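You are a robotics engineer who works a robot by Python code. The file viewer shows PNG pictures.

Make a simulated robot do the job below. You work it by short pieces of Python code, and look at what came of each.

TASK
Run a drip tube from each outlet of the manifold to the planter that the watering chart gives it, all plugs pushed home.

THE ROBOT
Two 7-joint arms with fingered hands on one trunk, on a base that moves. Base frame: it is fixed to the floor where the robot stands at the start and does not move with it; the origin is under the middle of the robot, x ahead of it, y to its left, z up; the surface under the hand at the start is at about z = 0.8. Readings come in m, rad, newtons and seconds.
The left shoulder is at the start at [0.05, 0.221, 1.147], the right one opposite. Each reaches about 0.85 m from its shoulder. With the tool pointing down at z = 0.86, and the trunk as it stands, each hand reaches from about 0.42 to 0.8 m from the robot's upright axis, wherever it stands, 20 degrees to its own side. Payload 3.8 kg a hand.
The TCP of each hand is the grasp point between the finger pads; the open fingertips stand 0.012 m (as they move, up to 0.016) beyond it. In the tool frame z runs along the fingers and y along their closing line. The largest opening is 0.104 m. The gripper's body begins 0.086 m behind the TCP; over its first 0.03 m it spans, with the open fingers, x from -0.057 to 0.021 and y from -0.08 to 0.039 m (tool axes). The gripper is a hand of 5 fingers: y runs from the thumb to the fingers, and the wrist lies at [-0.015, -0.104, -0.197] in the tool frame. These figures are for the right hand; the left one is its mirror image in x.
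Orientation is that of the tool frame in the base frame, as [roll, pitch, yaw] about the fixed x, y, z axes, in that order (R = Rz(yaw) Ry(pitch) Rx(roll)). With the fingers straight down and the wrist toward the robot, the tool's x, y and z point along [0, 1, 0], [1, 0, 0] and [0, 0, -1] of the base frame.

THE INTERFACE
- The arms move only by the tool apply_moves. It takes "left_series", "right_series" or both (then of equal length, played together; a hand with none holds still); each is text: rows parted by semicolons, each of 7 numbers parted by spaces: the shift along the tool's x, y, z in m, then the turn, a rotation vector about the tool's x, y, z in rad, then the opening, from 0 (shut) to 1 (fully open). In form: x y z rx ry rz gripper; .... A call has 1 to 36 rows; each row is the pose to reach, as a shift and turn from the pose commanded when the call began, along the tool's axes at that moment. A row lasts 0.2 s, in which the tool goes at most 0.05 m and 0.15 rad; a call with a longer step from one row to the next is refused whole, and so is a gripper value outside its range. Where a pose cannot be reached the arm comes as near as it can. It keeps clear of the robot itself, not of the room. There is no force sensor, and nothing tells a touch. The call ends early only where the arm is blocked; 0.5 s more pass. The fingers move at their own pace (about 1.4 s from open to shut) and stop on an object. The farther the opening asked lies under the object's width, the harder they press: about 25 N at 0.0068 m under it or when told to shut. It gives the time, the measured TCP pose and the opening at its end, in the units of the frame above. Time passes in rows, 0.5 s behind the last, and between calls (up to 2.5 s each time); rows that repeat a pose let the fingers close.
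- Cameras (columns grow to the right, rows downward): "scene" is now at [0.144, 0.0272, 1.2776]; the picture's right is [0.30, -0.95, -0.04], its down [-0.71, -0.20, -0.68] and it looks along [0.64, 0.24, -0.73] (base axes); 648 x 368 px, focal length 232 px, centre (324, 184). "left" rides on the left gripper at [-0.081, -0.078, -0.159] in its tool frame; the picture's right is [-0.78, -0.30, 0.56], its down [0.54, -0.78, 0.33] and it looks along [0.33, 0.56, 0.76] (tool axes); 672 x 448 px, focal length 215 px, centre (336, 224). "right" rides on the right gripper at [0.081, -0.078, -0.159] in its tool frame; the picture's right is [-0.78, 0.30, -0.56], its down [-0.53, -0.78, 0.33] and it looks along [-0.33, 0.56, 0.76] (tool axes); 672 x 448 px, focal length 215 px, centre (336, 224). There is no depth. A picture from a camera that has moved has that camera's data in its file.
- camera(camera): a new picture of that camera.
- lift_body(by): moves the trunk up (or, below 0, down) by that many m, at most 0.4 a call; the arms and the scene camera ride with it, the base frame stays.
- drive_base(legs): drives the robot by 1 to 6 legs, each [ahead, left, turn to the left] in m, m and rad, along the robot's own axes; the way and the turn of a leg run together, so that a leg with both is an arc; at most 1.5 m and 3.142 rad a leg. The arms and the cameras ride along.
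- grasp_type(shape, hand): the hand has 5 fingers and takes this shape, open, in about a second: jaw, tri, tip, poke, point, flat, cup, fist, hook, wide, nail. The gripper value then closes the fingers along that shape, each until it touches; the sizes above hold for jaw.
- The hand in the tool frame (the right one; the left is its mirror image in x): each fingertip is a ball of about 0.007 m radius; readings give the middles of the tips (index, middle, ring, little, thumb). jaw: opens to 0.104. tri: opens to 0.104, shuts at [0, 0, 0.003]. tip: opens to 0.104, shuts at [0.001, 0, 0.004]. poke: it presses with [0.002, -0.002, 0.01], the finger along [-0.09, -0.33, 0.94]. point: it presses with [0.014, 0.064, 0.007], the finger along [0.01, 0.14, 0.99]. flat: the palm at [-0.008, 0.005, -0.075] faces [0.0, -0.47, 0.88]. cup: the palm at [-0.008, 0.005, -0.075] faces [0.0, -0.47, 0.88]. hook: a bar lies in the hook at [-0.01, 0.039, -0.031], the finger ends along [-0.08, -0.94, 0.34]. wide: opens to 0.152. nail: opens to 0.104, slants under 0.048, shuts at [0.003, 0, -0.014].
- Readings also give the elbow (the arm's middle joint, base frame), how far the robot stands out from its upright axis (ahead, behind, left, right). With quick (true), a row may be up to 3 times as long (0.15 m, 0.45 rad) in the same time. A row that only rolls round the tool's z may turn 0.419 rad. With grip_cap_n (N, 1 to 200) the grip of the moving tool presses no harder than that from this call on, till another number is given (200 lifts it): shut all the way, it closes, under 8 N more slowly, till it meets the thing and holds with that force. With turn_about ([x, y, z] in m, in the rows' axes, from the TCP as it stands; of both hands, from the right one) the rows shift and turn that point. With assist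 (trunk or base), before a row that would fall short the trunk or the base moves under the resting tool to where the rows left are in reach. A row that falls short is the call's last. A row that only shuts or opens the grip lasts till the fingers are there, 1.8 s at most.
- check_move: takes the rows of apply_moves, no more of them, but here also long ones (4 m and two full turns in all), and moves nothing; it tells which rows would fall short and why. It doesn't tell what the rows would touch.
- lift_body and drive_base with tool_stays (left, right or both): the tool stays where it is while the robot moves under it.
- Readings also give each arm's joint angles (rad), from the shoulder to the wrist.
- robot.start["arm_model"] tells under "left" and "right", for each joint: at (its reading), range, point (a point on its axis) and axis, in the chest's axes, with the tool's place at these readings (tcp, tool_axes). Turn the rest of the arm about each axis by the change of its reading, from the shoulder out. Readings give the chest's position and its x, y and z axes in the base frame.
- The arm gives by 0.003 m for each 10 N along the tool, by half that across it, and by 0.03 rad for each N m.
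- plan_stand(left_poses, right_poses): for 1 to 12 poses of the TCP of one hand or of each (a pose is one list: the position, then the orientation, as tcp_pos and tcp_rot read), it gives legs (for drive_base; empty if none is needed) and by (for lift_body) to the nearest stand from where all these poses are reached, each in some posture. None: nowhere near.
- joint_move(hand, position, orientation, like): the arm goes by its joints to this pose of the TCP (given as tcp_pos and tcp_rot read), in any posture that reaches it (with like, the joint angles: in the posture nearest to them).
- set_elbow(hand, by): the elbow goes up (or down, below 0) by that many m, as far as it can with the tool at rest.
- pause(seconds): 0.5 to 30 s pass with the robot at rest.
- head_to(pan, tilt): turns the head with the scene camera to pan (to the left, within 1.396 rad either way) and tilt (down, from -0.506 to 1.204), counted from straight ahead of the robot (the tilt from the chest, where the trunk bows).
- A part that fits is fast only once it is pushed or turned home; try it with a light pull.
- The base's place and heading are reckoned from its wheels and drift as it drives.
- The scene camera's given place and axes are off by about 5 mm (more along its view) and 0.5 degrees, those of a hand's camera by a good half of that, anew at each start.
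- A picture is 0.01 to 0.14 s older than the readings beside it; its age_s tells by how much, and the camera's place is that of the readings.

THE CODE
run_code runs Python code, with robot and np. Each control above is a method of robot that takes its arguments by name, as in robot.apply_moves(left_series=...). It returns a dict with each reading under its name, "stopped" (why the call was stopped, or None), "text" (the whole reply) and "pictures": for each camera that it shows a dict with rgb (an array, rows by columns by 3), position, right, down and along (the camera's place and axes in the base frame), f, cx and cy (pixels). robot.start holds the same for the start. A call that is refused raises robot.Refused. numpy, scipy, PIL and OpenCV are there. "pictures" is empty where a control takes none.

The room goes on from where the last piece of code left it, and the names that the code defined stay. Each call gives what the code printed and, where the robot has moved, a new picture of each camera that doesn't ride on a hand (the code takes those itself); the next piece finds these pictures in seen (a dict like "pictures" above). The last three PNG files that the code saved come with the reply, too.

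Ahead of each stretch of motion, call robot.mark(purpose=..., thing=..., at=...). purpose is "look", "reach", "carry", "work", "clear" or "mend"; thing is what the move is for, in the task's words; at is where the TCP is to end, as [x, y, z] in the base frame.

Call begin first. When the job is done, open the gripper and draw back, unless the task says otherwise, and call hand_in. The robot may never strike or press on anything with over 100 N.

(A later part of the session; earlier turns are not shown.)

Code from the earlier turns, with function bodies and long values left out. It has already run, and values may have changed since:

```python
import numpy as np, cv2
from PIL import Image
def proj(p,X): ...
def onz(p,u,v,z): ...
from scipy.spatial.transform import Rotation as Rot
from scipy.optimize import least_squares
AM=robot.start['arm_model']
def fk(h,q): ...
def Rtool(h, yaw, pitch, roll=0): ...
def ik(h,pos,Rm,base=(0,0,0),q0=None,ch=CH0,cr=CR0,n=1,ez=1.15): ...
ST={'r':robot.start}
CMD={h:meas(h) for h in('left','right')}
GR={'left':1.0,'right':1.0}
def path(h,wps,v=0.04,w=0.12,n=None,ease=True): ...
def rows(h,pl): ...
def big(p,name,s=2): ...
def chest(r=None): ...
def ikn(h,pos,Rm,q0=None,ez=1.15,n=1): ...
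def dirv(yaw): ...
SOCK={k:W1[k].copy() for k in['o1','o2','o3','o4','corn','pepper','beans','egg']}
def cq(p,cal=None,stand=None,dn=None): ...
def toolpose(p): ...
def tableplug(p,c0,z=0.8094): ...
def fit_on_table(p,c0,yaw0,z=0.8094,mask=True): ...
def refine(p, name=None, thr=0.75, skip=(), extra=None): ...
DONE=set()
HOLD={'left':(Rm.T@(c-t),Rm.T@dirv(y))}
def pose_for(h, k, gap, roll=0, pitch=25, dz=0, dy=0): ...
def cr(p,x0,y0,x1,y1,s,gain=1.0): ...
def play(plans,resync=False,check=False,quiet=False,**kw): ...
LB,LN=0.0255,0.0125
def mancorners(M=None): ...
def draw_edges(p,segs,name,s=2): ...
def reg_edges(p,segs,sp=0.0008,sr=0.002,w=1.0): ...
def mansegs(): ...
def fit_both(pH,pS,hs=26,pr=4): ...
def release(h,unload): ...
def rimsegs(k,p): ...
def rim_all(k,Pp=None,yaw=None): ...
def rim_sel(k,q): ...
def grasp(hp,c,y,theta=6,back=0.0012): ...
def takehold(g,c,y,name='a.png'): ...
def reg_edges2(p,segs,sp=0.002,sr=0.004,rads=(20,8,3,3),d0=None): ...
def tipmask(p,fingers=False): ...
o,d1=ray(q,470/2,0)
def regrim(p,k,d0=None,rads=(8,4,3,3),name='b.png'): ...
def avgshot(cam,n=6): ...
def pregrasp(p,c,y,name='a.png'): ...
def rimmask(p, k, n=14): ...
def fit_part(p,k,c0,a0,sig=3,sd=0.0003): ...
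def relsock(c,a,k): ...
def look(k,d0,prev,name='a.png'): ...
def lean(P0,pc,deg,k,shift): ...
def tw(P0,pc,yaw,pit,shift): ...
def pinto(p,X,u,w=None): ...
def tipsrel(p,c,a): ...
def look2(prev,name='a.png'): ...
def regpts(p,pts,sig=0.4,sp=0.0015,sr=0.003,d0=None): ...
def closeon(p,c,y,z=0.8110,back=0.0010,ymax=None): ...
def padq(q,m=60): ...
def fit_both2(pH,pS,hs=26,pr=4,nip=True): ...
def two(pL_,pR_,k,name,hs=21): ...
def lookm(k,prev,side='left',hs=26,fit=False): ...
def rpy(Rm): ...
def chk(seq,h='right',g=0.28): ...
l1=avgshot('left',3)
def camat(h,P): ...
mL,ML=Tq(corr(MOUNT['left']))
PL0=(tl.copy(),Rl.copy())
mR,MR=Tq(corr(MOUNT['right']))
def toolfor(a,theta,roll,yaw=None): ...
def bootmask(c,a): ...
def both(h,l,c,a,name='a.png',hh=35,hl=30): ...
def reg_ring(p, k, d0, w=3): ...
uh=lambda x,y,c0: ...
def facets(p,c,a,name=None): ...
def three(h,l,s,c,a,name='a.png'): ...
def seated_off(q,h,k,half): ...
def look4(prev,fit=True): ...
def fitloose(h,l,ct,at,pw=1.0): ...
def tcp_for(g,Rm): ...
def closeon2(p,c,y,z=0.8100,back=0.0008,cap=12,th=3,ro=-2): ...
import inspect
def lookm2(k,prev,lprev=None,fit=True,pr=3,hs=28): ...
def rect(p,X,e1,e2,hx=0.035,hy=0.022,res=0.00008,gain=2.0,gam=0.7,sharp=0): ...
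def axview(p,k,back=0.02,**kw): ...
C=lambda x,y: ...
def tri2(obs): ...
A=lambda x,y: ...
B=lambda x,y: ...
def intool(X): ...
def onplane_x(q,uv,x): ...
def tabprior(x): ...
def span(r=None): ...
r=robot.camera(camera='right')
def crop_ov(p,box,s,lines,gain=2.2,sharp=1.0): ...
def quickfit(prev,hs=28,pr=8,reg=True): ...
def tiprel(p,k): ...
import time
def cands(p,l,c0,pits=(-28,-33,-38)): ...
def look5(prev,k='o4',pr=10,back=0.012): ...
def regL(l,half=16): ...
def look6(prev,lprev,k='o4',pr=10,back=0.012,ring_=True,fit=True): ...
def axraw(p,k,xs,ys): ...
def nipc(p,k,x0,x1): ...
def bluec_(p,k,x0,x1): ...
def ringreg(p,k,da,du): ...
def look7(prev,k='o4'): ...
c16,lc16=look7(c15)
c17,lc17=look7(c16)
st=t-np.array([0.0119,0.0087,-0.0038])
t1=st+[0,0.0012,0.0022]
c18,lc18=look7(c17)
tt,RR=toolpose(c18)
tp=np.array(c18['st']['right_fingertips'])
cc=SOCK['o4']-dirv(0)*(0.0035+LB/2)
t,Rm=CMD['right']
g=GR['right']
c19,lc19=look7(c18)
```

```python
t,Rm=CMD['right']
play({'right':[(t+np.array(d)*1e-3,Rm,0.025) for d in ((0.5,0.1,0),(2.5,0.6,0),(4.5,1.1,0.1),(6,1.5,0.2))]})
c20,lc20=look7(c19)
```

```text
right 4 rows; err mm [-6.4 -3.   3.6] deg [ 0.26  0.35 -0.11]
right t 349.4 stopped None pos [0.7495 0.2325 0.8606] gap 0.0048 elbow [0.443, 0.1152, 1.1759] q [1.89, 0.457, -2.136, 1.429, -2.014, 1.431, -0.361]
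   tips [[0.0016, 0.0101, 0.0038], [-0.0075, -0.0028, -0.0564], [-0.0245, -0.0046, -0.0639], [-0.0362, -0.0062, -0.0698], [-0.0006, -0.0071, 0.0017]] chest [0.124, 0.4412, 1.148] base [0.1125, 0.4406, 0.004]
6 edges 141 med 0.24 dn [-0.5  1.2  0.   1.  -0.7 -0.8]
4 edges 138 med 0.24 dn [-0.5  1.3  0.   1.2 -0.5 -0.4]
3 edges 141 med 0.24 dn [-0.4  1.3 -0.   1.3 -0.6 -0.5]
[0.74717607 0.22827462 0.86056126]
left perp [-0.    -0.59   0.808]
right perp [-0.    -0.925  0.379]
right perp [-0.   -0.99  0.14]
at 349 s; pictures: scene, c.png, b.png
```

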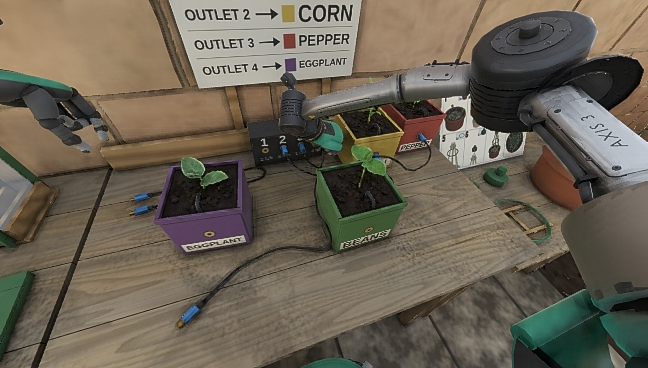

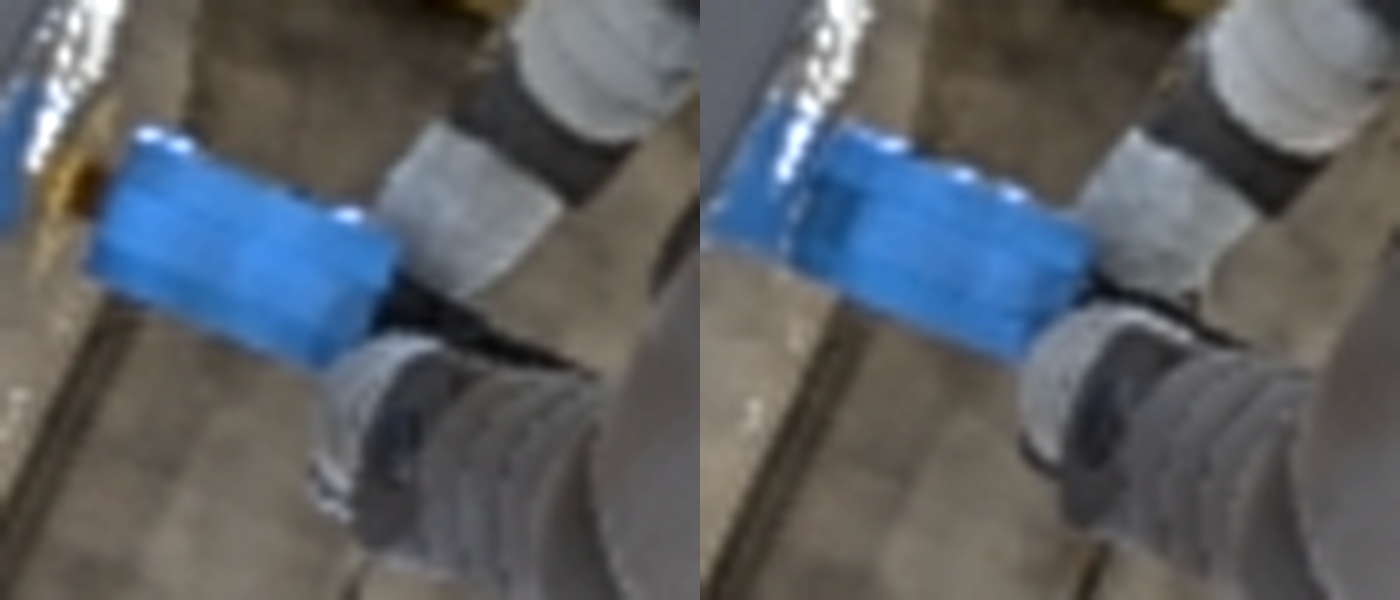

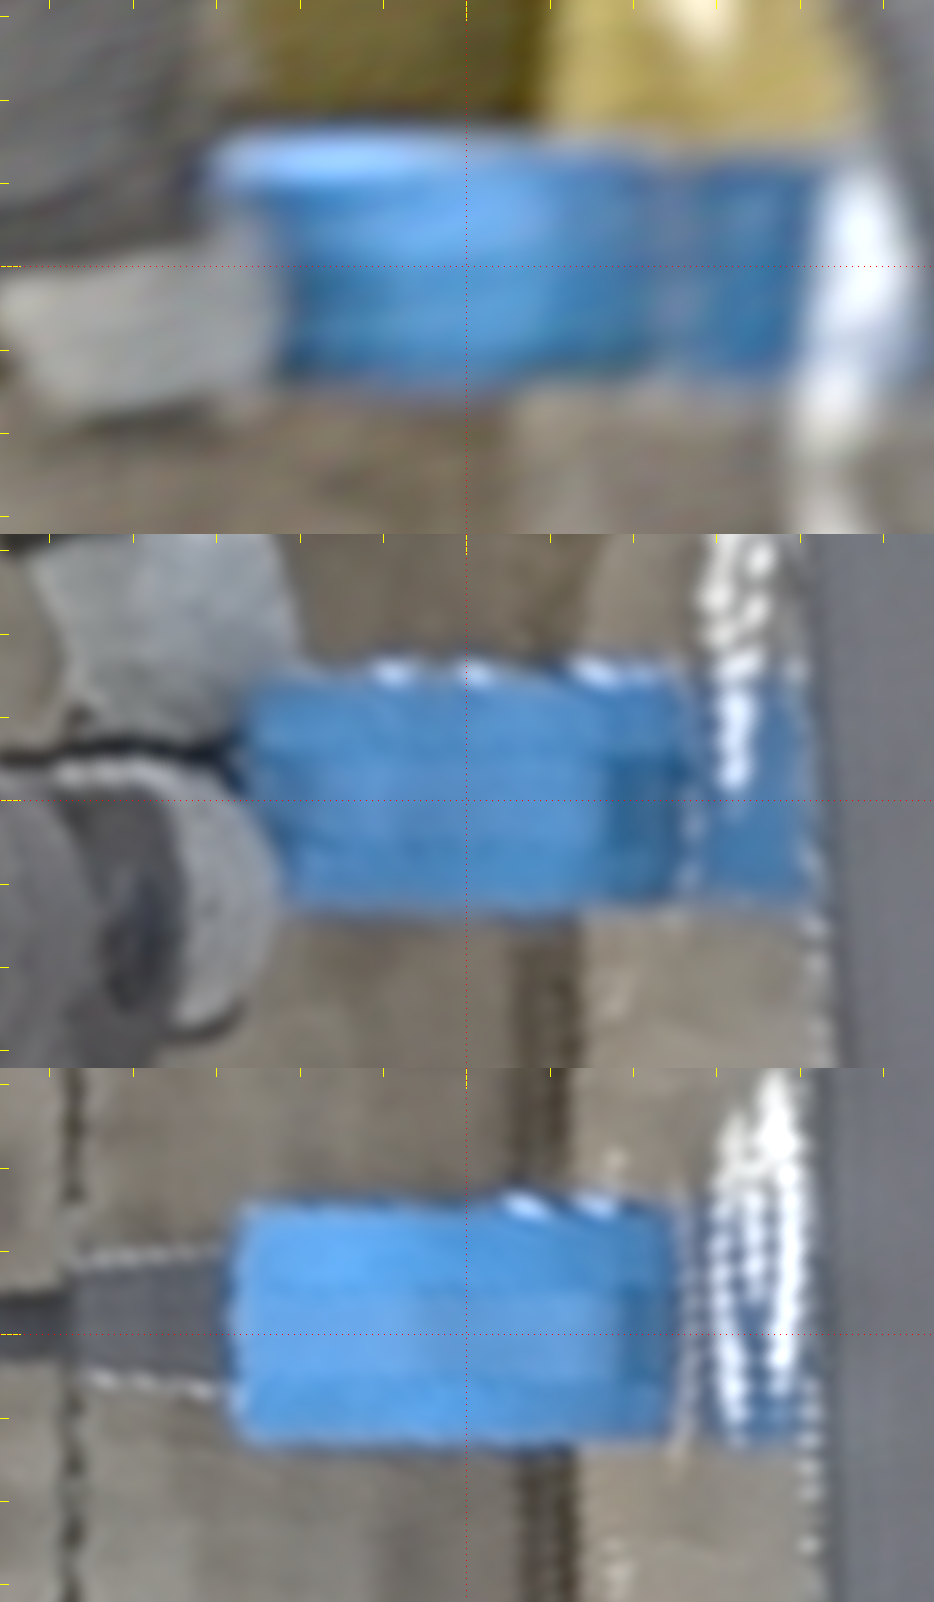

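```python
t,Rm=CMD['right']
robot.mark(purpose='work',thing='light pull on the plug in outlet 4',at=(t+[-0.012,-0.002,0]).tolist())
play({'right':[(t+np.array(d)*1e-3,Rm,0.02) for d in ((-4,-1,0),(-8,-1.8,-0.5),(-12,-2.2,-0.8))]})
c21,lc21=look7(c20)
s=avgshot('scene',6);refine(s);Image.fromarray(cr(s,120,100,440,350,4,1.3)).save('a.png')
```

```text
right 3 rows; err mm [ 2.9 -1.   3.2] deg [ 0.37 -0.28  0.29]
right t 350.5 stopped None pos [0.7468 0.2323 0.8594] gap 0.0033 elbow [0.4366, 0.1123, 1.1766] q [1.899, 0.48, -2.14, 1.473, -2.033, 1.429, -0.337]
   tips [[0.0003, 0.0085, 0.0037], [-0.0078, -0.0019, -0.0583], [-0.0244, -0.0037, -0.0651], [-0.0379, -0.0063, -0.0695], [0.0015, -0.0074, 0.0032]] chest [0.1262, 0.4411, 1.1478] base [0.1129, 0.4407, 0.006]
6 edges 147 med 0.25 dn [-0.4  0.1  1.1  1.  -0.2 -0.2]
4 edges 141 med 0.22 dn [-0.4  0.1  1.1  1.  -0.1 -0.1]
3 edges 142 med 0.24 dn [-0.4  0.1  1.1  1.  -0.1 -0.1]
[0.74489136 0.22781487 0.85962662]
left perp [-0.    -0.587  0.81 ]
right perp [-0.    -0.927  0.376]
right perp [-0.    -0.991  0.135]
reg ['o1', 'beans', 'egg'] dn [ 0.  -0.1  0.1  0.3  0.  -0.8] res px [-0.09  0.05  0.02 -0.06  0.05 -0.01]
at 351 s; pictures: scene, c.png, b.png, a.png
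```

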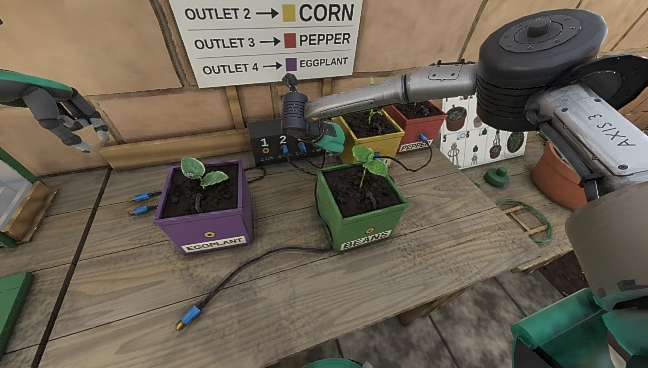

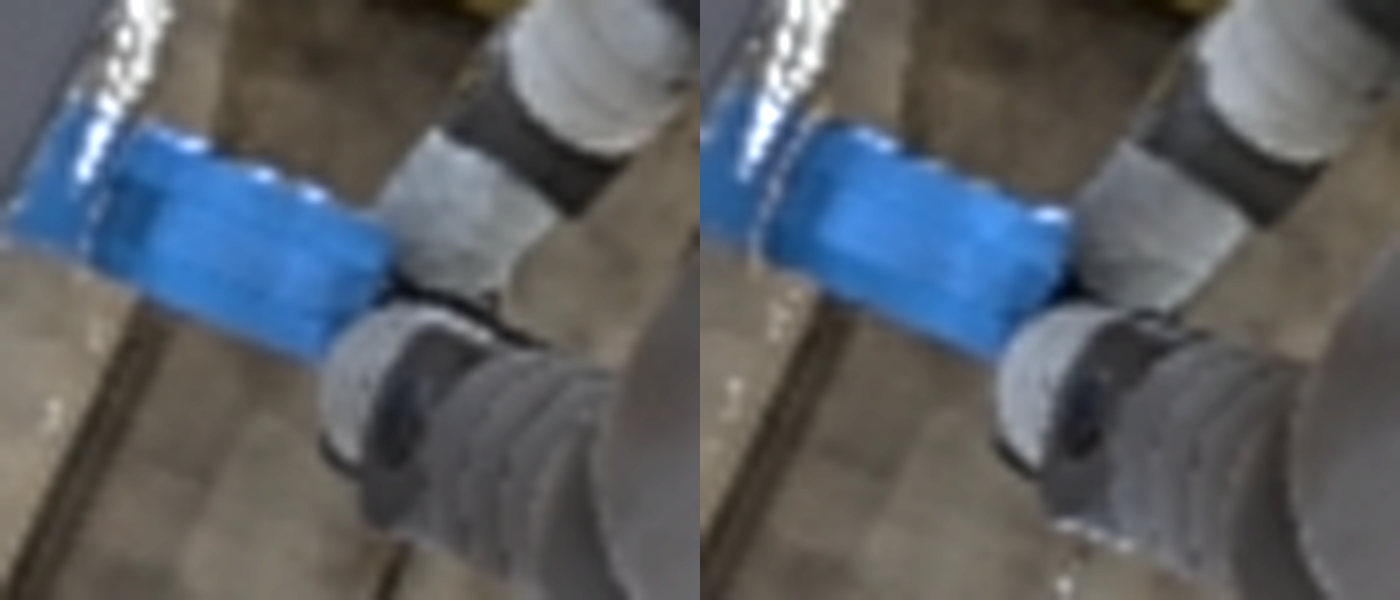

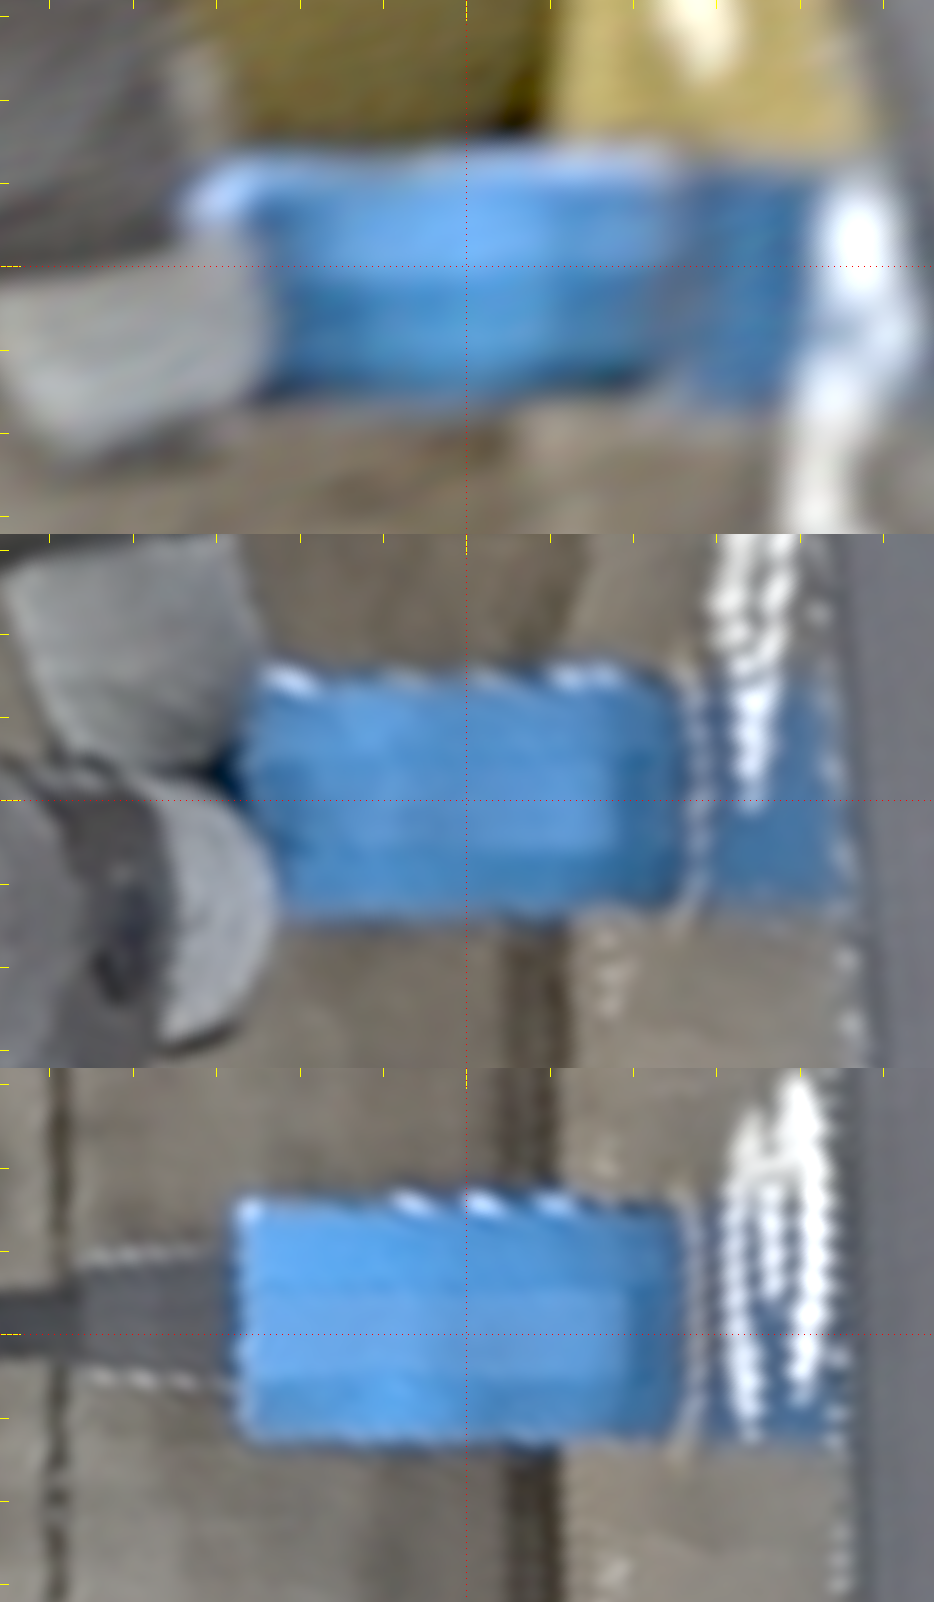

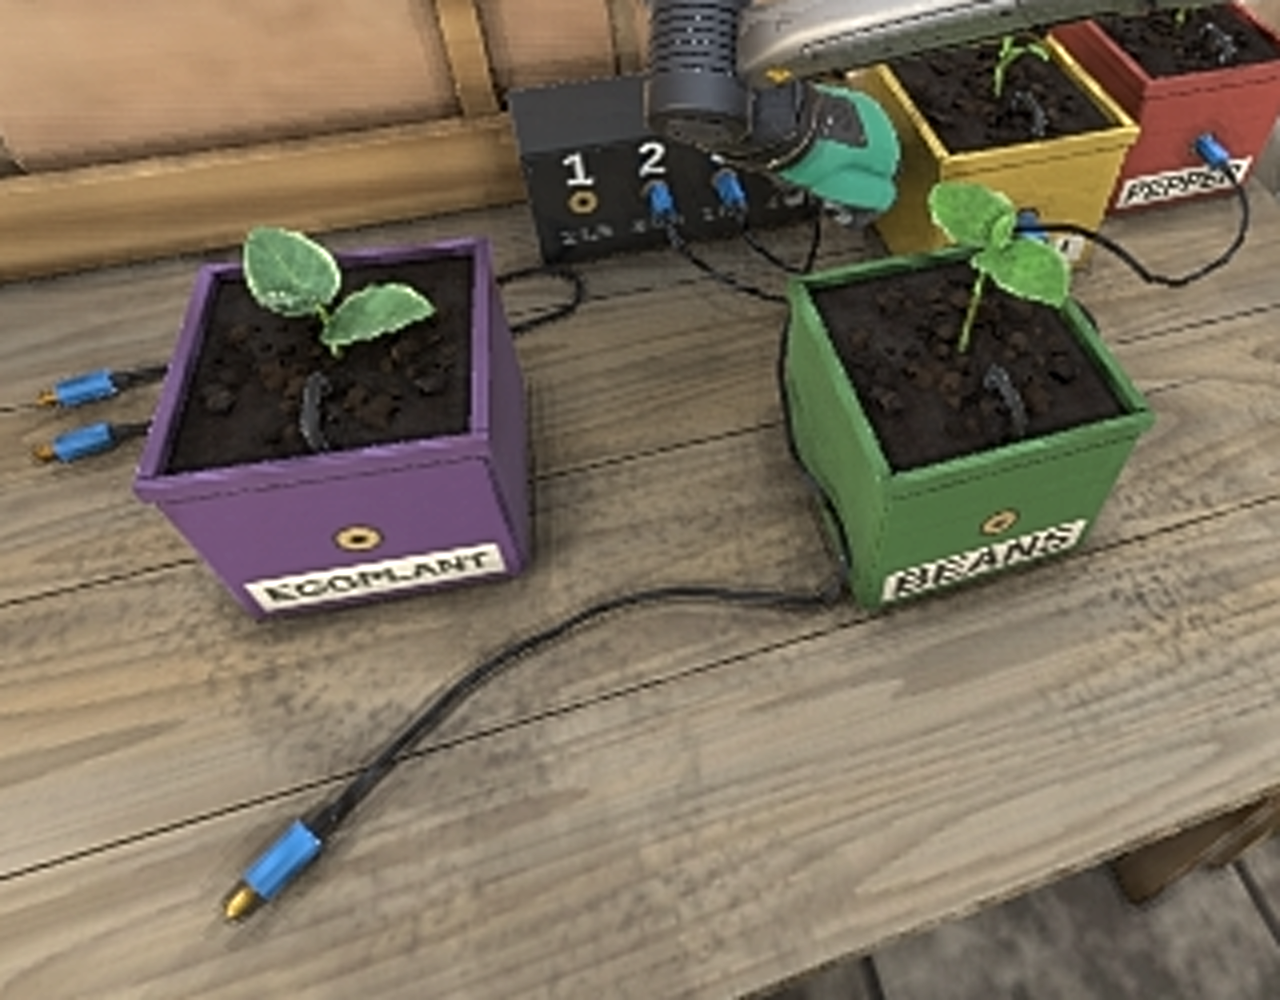

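```python
DONE.add('o4')
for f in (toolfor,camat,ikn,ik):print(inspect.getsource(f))
print(PL0,PL0[0]+PL0[1]@mL,mL,mR)
q=cq(s);c,y,d=tableplug(s,onz(q,120+283/4,100+860/4,0.8082),z=0.8082);cA2,yA2,cost=fit_on_table(s,c,y,z=0.8082,mask=False);print(cA2,yA2,cost)
print([onz(q,120+u/4,100+v/4,0.803).round(3) for u,v in[(360,780),(450,695),(550,630),(650,597),(750,595),(830,600),(845,560)]])
print('frame',[onz(q,u/2,v/2,0.801).round(3) for u,v in[(120,385),(25,500),(70,555),(0,660),(222,342),(70,730)]])
big(s,'a.png');print(ST['r']['left_joint angles'],ST['r']['left_elbow'])
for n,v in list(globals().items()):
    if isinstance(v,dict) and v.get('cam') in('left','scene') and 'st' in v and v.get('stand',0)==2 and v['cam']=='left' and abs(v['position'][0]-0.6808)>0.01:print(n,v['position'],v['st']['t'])
```

```text
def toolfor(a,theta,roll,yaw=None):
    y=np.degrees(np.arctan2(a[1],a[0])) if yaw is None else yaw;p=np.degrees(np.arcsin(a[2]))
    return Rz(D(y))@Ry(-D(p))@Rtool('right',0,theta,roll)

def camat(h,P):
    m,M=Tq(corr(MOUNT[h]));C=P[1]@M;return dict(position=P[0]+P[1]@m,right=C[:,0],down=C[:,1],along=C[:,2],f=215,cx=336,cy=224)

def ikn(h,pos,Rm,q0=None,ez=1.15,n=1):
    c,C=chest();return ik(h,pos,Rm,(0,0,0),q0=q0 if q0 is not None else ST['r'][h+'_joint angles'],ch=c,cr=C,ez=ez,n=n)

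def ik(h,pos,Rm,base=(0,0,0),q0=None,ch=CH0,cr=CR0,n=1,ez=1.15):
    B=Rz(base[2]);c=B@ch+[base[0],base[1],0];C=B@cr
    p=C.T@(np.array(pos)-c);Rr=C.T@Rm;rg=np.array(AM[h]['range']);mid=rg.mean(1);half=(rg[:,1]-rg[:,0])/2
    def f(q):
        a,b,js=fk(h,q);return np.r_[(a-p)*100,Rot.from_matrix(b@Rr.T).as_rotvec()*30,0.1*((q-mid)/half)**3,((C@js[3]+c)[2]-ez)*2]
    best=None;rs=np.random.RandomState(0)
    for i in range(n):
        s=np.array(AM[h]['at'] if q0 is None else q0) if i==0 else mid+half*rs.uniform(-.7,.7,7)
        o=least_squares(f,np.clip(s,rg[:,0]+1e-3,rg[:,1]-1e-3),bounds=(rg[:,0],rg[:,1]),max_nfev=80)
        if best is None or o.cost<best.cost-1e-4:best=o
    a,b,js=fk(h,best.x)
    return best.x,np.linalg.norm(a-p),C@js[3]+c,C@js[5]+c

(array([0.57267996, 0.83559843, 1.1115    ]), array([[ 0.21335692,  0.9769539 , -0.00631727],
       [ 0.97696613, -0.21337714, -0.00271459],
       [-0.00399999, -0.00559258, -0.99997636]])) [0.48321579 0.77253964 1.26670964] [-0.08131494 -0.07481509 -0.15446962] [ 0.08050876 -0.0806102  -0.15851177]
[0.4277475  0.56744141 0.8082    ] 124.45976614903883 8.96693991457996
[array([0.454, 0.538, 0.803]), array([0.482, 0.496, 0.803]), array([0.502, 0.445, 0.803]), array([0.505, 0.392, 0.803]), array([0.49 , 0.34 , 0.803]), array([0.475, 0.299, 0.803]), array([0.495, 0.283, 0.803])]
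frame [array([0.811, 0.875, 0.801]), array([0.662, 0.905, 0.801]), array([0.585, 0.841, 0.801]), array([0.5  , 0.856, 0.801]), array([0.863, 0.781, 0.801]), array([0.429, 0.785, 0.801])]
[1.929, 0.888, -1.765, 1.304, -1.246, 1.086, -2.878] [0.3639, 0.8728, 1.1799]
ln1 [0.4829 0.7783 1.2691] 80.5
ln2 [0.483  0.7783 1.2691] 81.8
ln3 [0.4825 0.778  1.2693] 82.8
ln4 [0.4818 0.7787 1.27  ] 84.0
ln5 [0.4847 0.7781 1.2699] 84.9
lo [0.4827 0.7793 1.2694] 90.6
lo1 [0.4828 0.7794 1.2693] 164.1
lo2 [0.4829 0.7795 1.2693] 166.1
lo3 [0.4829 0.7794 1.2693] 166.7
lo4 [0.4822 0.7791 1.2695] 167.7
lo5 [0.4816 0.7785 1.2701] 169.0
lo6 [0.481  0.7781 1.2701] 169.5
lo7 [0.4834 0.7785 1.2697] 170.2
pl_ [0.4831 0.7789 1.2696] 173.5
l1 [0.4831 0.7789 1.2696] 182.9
at 351 s; pictures: a.png
```

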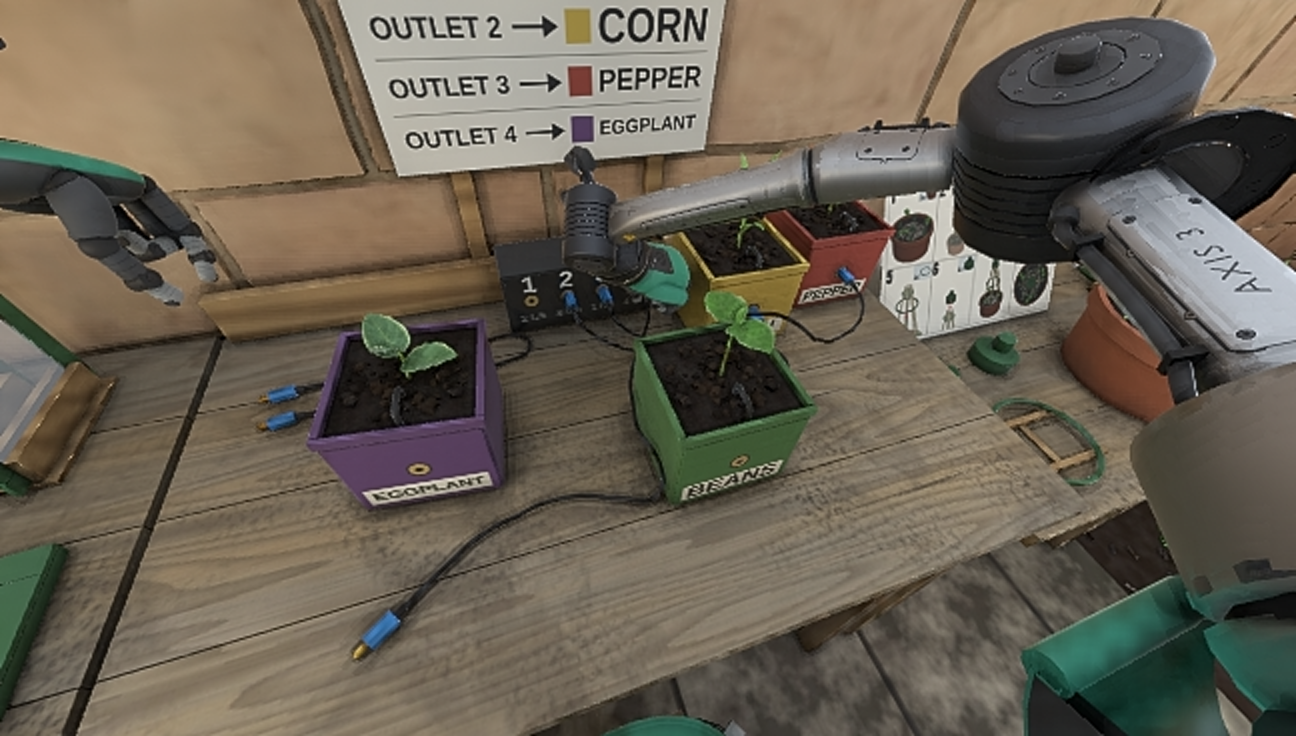

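```python
cch,CC=chest();ql0=np.array(ST['r']['left_joint angles']);rg=np.array(AM['left']['range']);print(rg)
def lfk(q,h='left'):
    a,b,js=fk(h,q);return CC@a+cch,CC@b,[CC@j+cch for j in js]
HP=np.array([[0,0,0.01],[0,0.045,-0.03],[0.04,0.04,-0.06],[0,-0.05,-0.03],[0.05,0,-0.1],[0,-0.06,-0.12],[0.015,-0.104,-0.197]])
def costL(q,S,camw,yaw=0,q0=ql0,ymin=0.69):
    t,Rm,js=lfk(q);cam=camat('left',(t,Rm));v=S-cam['position'];z=v@cam['along']
    u=np.array([v@cam['right'],v@cam['down']])/max(z,0.02)*215+[336,224]
    P=t+HP@Rm.T
    r=[(cam['position']-camw)*[15,12,25],0.35*(q-q0),[max(0,430-u[0])/25,max(0,u[0]-600)/15,max(0,70-u[1])/15,max(0,u[1]-330)/15],
       np.maximum(0,0.90-P[:,2])*100,np.maximum(0,ymin-P[:,1])*100,np.maximum(0,P[:,0]-0.64)*60,[max(0,1.08-js[3][2])*30],np.maximum(0,abs(q-rg.mean(1))/((rg[:,1]-rg[:,0])/2)-0.9)*30]
    return np.concatenate(r)
for camw in ([0.47,0.79,0.98],[0.47,0.80,1.02]):
    so=least_squares(costL,ql0,args=(SOCK['egg'],np.array(camw)));t,Rm,js=lfk(so.x);cam=camat('left',(t,Rm));v=SOCK['egg']-cam['position']
    print(so.cost,so.x.round(2),'tcp',t.round(3),'z',Rm[:,2].round(2),'cam',cam['position'].round(3),'uv',proj(cam,SOCK['egg']).round(),'angle',np.degrees(np.arctan2(-v[1],-v[2])).round(),'elbow',js[3].round(3),'wrist',js[5].round(3),'turn',np.degrees(Rot.from_matrix(Rm@CMD['left'][1].T).magnitude()).round())
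    if camw[2]<1:PLe=(t,Rm)
print(chk([PLe],h='left',g=0.3))
```

```text
[[-1.15192  2.96706]
 [-0.40143  2.56563]
 [-2.56563  2.56563]
 [ 0.03491  2.51327]
 [-2.86234  2.86234]
 [-2.00713  2.00713]
 [-3.00197  3.00197]]
0.26743138347724305 [ 1.6   1.83 -1.87  2.08 -0.67  1.58 -1.85] tcp [0.336 0.699 0.949] z [-0.36 -0.91  0.19] cam [0.48  0.817 0.982] uv [600.  70.] angle 68.0 elbow [0.113 0.952 1.139] wrist [0.414 0.898 1.015] turn 107.0
0.3102107625840197 [ 1.54  1.65 -1.93  1.99 -2.14 -0.29 -2.09] tcp [0.61  0.747 0.906] z [ 0.42 -0.68 -0.61] cam [0.462 0.782 1.02 ] uv [600. 330.] angle 59.0 elbow [0.163 0.956 1.131] wrist [0.438 0.876 0.969] turn 51.0
every row is in reach
left fingertips at the last pose, as now bent (base frame): [[0.334, 0.698, 0.927], [0.349, 0.751, 0.944], [0.339, 0.766, 0.948], [0.331, 0.776, 0.949], [0.343, 0.705, 0.972]]
at 351 s; pictures: scene
```

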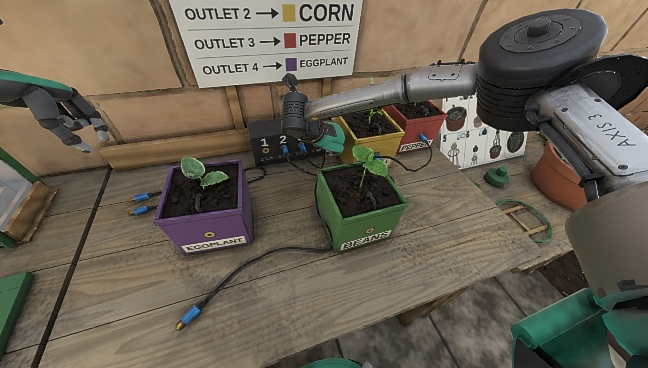

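```python
PLe=(t,Rm)
q=cq(l1);im=cv2.resize(l1['rgb'].astype('u1'),None,fx=2,fy=2,interpolation=cv2.INTER_CUBIC)
for x in np.arange(0.3,0.9,0.1):
    for y in np.arange(0.7,1.21,0.1):
        X=np.array([x,y,0.801])
        if (X-q['position'])@q['along']>0.05:
            u=proj(q,X)*2;cv2.circle(im,tuple(u.astype(int)),3,(255,0,0),-1);cv2.putText(im,'%.1f,%.1f'%(x,y),tuple(u.astype(int)),0,0.4,(255,255,0))
Image.fromarray(im).save('a.png')
p0=robot.start['pictures']['scene'];Image.fromarray(cv2.resize(p0['rgb'],None,fx=2,fy=2,interpolation=cv2.INTER_CUBIC)).save('b.png')
```

```text
at 351 s; pictures: a.png, b.png
```

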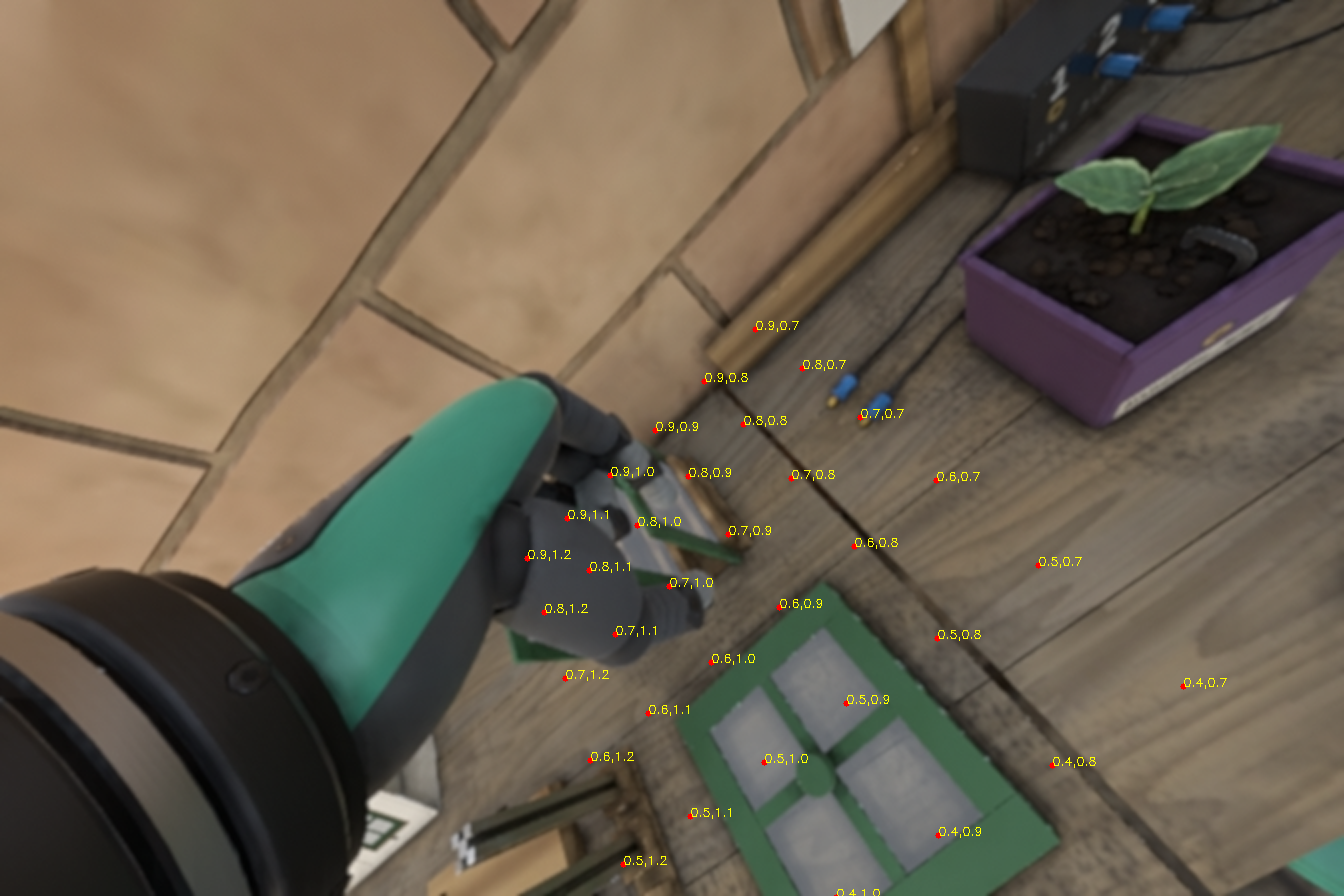

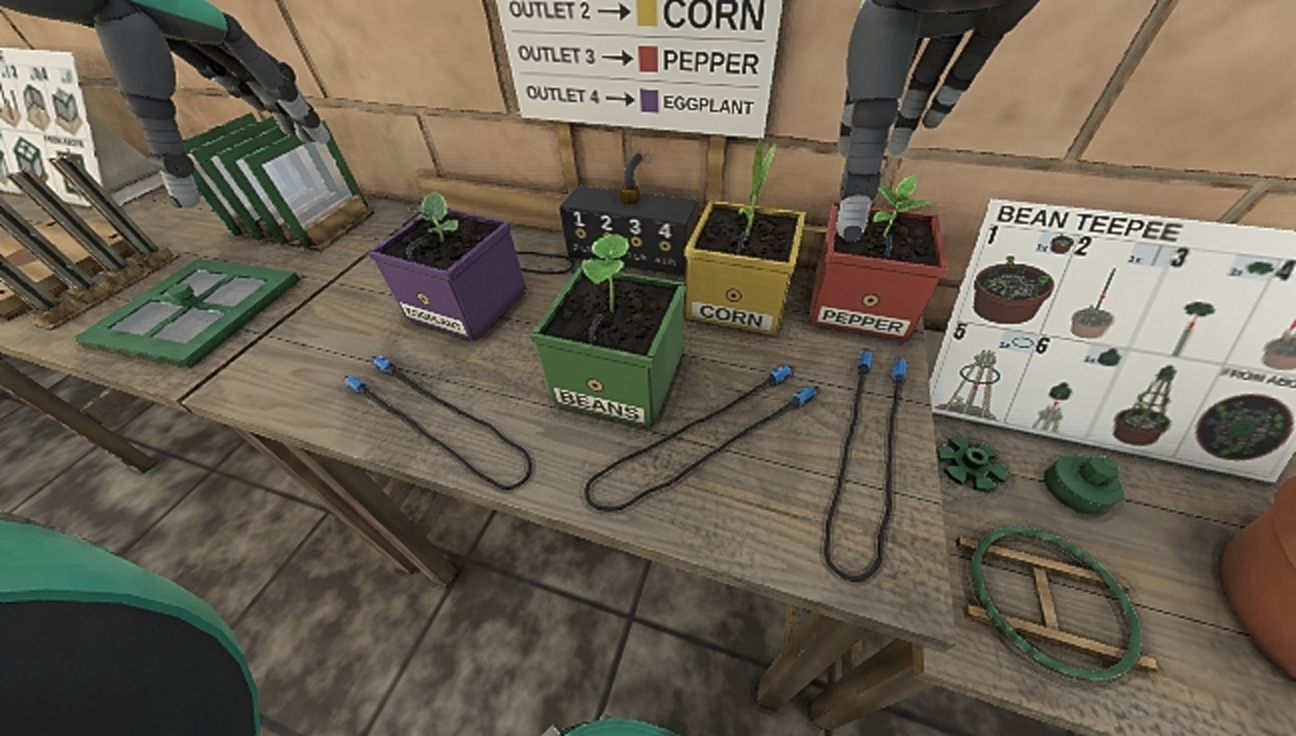

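```python
Sp,ex=rim_all('egg');print([(np.round(a,4),np.round(b,4)) for a,b in Sp],ex)
L=[]
for n,v in list(globals().items()):
    if isinstance(v,dict) and v.get('cam')=='right' and 'st' in v and 'right_fingertips' in v['st']:
        try:
            t,Rm=toolpose(v)
            for k in ('pepper','corn'):
                if np.linalg.norm(t-SOCK[k])<0.06:L.append((v['st']['t'],n,k,((t-SOCK[k])*1000).round(1).tolist(),round(float(np.degrees(np.arcsin(Rm[2,0]))),1),round(float(np.degrees(np.arcsin(Rm[2,1]))),1),v['st']['right_finger_gap'],v['st']['right_fingertips'][0],v['st']['right_fingertips'][1]))
        except Exception as e: pass
for x in sorted(L,key=lambda x:x[0]):print(x)
```

```text
[(array([0.5372, 0.4484, 0.9252]), array([0.6762, 0.437 , 0.9252])), (array([0.6762, 0.437 , 0.9252]), array([0.688 , 0.58  , 0.9252])), (array([0.688 , 0.58  , 0.9252]), array([0.5489, 0.5914, 0.9252])), (array([0.5489, 0.5914, 0.9252]), array([0.5372, 0.4484, 0.9252])), (array([0.5438, 0.4555, 0.9252]), array([0.6694, 0.4451, 0.9252])), (array([0.6694, 0.4451, 0.9252]), array([0.6799, 0.5731, 0.9252])), (array([0.6799, 0.5731, 0.9252]), array([0.5543, 0.5834, 0.9252])), (array([0.5543, 0.5834, 0.9252]), array([0.5438, 0.4555, 0.9252]))] [0.61341909 0.51414179 0.92515   ]
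(102.5, 'k3m', 'pepper', [-28.2, -4.8, 4.9], 5.7, -19.9, 0.0077, [0.0074, 0.0061, 0.0032], [-0.0148, 0.0114, 0.003])
(130.1, 'k3', 'pepper', [-26.0, 1.3, 5.2], 6.4, -19.4, 0.0157, [0.0081, 0.0128, 0.0034], [-0.0073, 0.0131, 0.002])
(131.0, 'k4', 'pepper', [-22.2, 1.3, 4.5], 6.4, -19.3, 0.0157, [0.0081, 0.0128, 0.0034], [-0.0073, 0.0131, 0.002])
(131.8, 'k5', 'pepper', [-21.2, 1.1, 3.8], 8.7, -19.6, 0.0157, [0.0081, 0.0128, 0.0034], [-0.0073, 0.0131, 0.002])
(132.8, 'k6', 'pepper', [-18.7, 1.0, 3.4], 8.6, -19.4, 0.0158, [0.0064, 0.0127, 0.0032], [-0.0086, 0.0128, 0.0014])
(133.7, 'k7', 'pepper', [-18.2, 1.8, 4.1], 7.2, -19.7, 0.0158, [0.0074, 0.0139, 0.0029], [-0.009, 0.0145, 0.0016])
(134.4, 'k8', 'pepper', [-17.8, 1.9, 3.9], 7.1, -19.7, 0.0158, [0.0074, 0.0139, 0.0029], [-0.009, 0.0145, 0.0016])
(137.3, 'm1b', 'pepper', [-37.4, 1.3, 29.0], 24.4, -12.4, 0.0309, [0.0088, 0.0236, 0.0044], [-0.0094, 0.0217, 0.004])
(137.3, 'mh', 'pepper', [-35.2, 4.1, 27.2], 24.8, -12.5, 0.0309, [0.0088, 0.0236, 0.0044], [-0.0094, 0.0217, 0.004])
(139.9, 'm2', 'pepper', [-19.4, -1.6, -3.5], 24.3, -12.1, 0.0301, [0.0008, 0.0174, 0.0029], [-0.0087, -0.0036, -0.0488])
(141.4, 'm3', 'pepper', [-16.4, -0.9, -2.9], 23.8, -11.9, 0.0145, [0.0015, 0.0096, 0.0017], [-0.0089, -0.0034, -0.0575])
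(142.5, 'm4', 'pepper', [-12.4, 1.0, -2.3], 23.7, -11.9, 0.0141, [0.0008, 0.0102, 0.002], [-0.0089, -0.0034, -0.0575])
(143.4, 'm5', 'pepper', [-14.9, 1.4, -2.7], 24.6, -12.1, 0.0141, [0.001, 0.0089, 0.002], [-0.0089, -0.0034, -0.0575])
at 351 s; pictures: none, as the robot has not moved
```

```python
CMD['right']=toolpose(c21);t,Rm=CMD['right']
Rg=Rtool('right',yA2,3,-2);pin=cA2.copy();pin[2]=0.8148
HOLD['right']=(np.array([0.002,0.0003,0.0028]),np.array([0.9986,0,0.052]))
Te=pose_for('right','egg',0.012,roll=14,pitch=4)
seq=[(t+[-0.012,0.004,0.04],Rm),(np.array([0.67,0.31,0.965]),Rtool('right',20,12,2)),(np.array([0.55,0.40,0.965]),Rtool('right',65,6,0)),(np.array([0.445,0.535,0.89]),Rtool('right',115,3,-2)),(pin,Rg),(np.array([0.435,0.555,0.86]),Rtool('right',100,3,2)),(np.array([0.46,0.535,0.87]),Rtool('right',45,3,10)),Te]
print(chk(seq,g=0.28))
q=np.array(ST['r']['right_joint angles'])
for t_,R_ in seq:
    q,e,el,wr=ikn('right',t_,R_,q0=q,ez=1.17);print(q.round(2),round(e,4),'elbow',el.round(3),'wrist',wr.round(3),'cam',(t_+R_@mR).round(3))
print(ST['r'].get('reach from axis'),[k for k in ST['r'].keys()])
```

```text
every row is in reach
right fingertips at the last pose, as now bent (base frame): [[0.505, 0.52, 0.862], [0.493, 0.517, 0.924], [0.476, 0.519, 0.931], [0.463, 0.521, 0.935], [0.507, 0.536, 0.867]]
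[ 1.87  0.58 -1.97  1.58 -2.11  1.58 -0.39] 0.0 elbow [0.427 0.085 1.171] wrist [0.631 0.325 1.075] cam [0.734 0.306 1.08 ]
[ 1.86  0.56 -1.69  1.73 -2.02  1.83 -0.73] 0.0 elbow [0.429 0.093 1.177] wrist [0.584 0.383 1.158] cam [0.688 0.396 1.139]
[ 1.85  0.59 -1.63  2.21 -2.09  1.73 -1.09] 0.0 elbow [0.425 0.083 1.175] wrist [0.44  0.412 1.16 ] cam [0.504 0.492 1.131]
[ 1.85  0.3  -1.86  2.28 -2.35  1.31 -1.39] 0.0 elbow [0.454 0.164 1.171] wrist [0.355 0.465 1.082] cam [0.336 0.564 1.05 ]
[ 1.86  0.1  -2.09  2.15 -2.52  1.09 -1.28] 0.0 elbow [0.46  0.218 1.168] wrist [0.35  0.484 1.007] cam [0.316 0.578 0.974]
[ 1.85  0.09 -1.9   2.14 -2.23  1.42 -1.1 ] 0.0 elbow [0.459 0.226 1.171] wrist [0.343 0.513 1.06 ] cam [0.349 0.613 1.025]
[ 1.85 -0.02 -1.83  1.87 -1.77  1.68 -0.44] 0.0 elbow [0.457 0.256 1.173] wrist [0.393 0.566 1.081] cam [0.475 0.622 1.044]
[ 1.85 -0.04 -1.86  1.57 -1.44  1.68  0.11] 0.0 elbow [0.456 0.263 1.172] wrist [0.484 0.578 1.082] cam [0.579 0.556 1.043]
None ['stopped', 'text', 't', 'left_tcp_pos', 'left_tcp_rot', 'left_finger_gap', 'left_shape', 'left_fingertips', 'left_joint angles', 'left_elbow', 'right_tcp_pos', 'right_tcp_rot', 'right_finger_gap', 'right_shape', 'right_fingertips', 'right_joint angles', 'right_elbow', "right joints allow a turn about the tool's z of", 'trunk travel left (down, up)', 'robot x, y, heading', 'stands out', 'chest position', 'chest axes', 'head pan, tilt', 'pictures']
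at 351 s; pictures: scene
```

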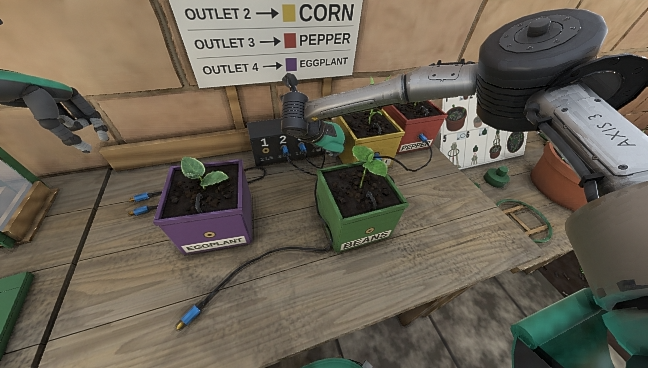

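```python
t,Rm=CMD['right'];t0=t+[0.002,0,0]
robot.mark(purpose='clear',thing='plug in outlet 4',at=[0.6,0.365,0.965])
pR=[(t0,Rm,0.15),(t0,Rm,0.28)];CM=CMD['right'];CMD['right']=(t0,Rm);GR['right']=0.28
pR+=path('right',[(t+[-0.012,0.004,0.04],Rm),(np.array([0.675,0.305,0.955]),Rtool('right',20,12,2),0.5),(np.array([0.57,0.385,0.96]),Rtool('right',58,6,0),0.8)],v=0.035,w=0.135);CMD['right']=CM
pL=path('left',[PLe],n=len(pR))
play({'right':pR,'left':pL},check=True)
r=robot.grasp_type(shape='tri',hand='right');ST['r']=r;GR['right']=1.0
robot.mark(purpose='reach',thing='free plug of the tube from outlet 4',at=pin.tolist())
play({'right':path('right',[(np.array([0.46,0.515,0.91]),Rtool('right',110,3,-2),0.3),(pin+[0,0,0.022],Rg,0.26)],v=0.035,w=0.135)},check=True)
d1=avgshot('right',2);d1=avgshot('right',4);refine(d1);ld1=avgshot('left',6);refine(ld1);big(d1,'a.png');big(ld1,'b.png')
```

```text
left hand would fall short: row 12, 13, 14 (row 12: joint 7 at its end (1 is at the shoulder); short by 0.013 m and 0.087 rad; another posture of the arm reaches the last pose; with assist the robot looks for a place from which the rows are in reach)
left fingertips at the last pose, as now bent (base frame): [[0.636, 0.752, 0.913], [0.593, 0.79, 0.926], [0.59, 0.807, 0.92], [0.589, 0.819, 0.915], [0.594, 0.746, 0.893]]
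right fingertips at the last pose, as now bent (base frame): [[0.579, 0.387, 0.957], [0.561, 0.379, 1.018], [0.55, 0.365, 1.023], [0.542, 0.356, 1.027], [0.565, 0.396, 0.958]]
Traceback (most recent call last):
  File "code283", line 6, in <module>
    play({'right':pR,'left':pL},check=True)
    ~~~~^^^^^^^^^^^^^^^^^^^^^^^^^^^^^^^^^^^
  File "code64", line 13, in play
    if not tx.startswith('every row'): print(tx);raise RuntimeError('not in reach')
                                                 ^^^^^^^^^^^^^^^^^^^^^^^^^^^^^^^^^^
RuntimeError: not in reach
at 351 s; pictures: scene
```

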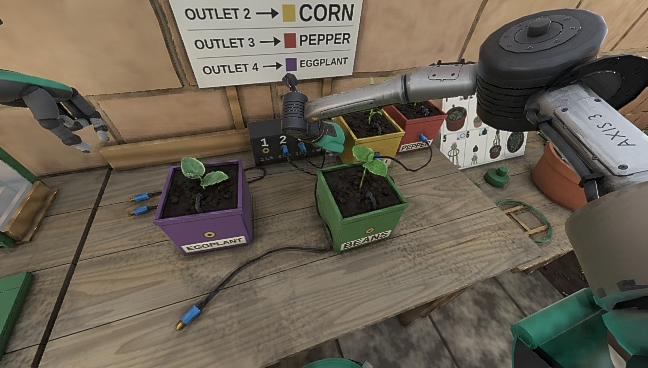

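```python
GR['right']=0.02;CMD['right']=CM
def costL2(q,*a):return np.r_[costL(q,*a),max(0,0.45-q[5])*30,max(0,-2.75-q[6])*30]
for camw in ([0.47,0.79,0.99],[0.47,0.80,1.02],[0.45,0.82,1.03]):
    so=least_squares(costL2,ql0,args=(SOCK['egg'],np.array(camw)));t_,R_,js=lfk(so.x);cam=camat('left',(t_,R_));v=SOCK['egg']-cam['position']
    print(round(so.cost,2),so.x.round(2),'tcp',t_.round(3),'z',R_[:,2].round(2),'cam',cam['position'].round(3),'uv',proj(cam,SOCK['egg']).round(),'angle',np.degrees(np.arctan2(-v[1],-v[2])).round(),'elbow',js[3].round(3),'wrist',js[5].round(3),'turn',np.degrees(Rot.from_matrix(R_@CMD['left'][1].T).magnitude()).round())
    pl=path('left',[(t_,R_)],n=20);print(robot.check_move(left_series=rows('left',pl))['text'][:160])
```

```text
1.91 [ 2.14  2.   -2.32  2.16 -1.2   0.45 -2.71] tcp [0.533 0.745 0.903] z [ 0.19 -0.82 -0.55] cam [0.451 0.808 1.062] uv [481. 300.] angle 55.0 elbow [0.076 0.936 1.082] wrist [0.393 0.883 1.008] turn 52.0
every row is in reach
left fingertips at the last pose, as now bent (base frame): [[0.56, 0.753, 0.898], [0.522, 0.791, 0.921], [0.514, 0.806, 0.913], [0.51, 0.
0.2 [ 1.63  1.89 -1.82  2.15 -0.77  1.48 -1.98] tcp [0.342 0.699 0.946] z [-0.43 -0.9   0.04] cam [0.476 0.81  1.022] uv [535.  70.] angle 61.0 elbow [0.097 0.948 1.14 ] wrist [0.405 0.891 1.04 ] turn 93.0
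every row is in reach
left fingertips at the last pose, as now bent (base frame): [[0.345, 0.699, 0.922], [0.357, 0.751, 0.946], [0.347, 0.766, 0.947], [0.339, 
0.51 [ 2.15  2.04 -2.31  2.15 -1.2   0.45 -2.71] tcp [0.535 0.762 0.904] z [ 0.23 -0.81 -0.54] cam [0.449 0.823 1.062] uv [492. 313.] angle 57.0 elbow [0.067 0.932 1.077] wrist [0.387 0.895 1.007] turn 54.0
every row is in reach
left fingertips at the last pose, as now bent (base frame): [[0.561, 0.771, 0.899], [0.522, 0.808, 0.922], [0.513, 0.822, 0.913], [0.508,
at 351 s; pictures: scene
```

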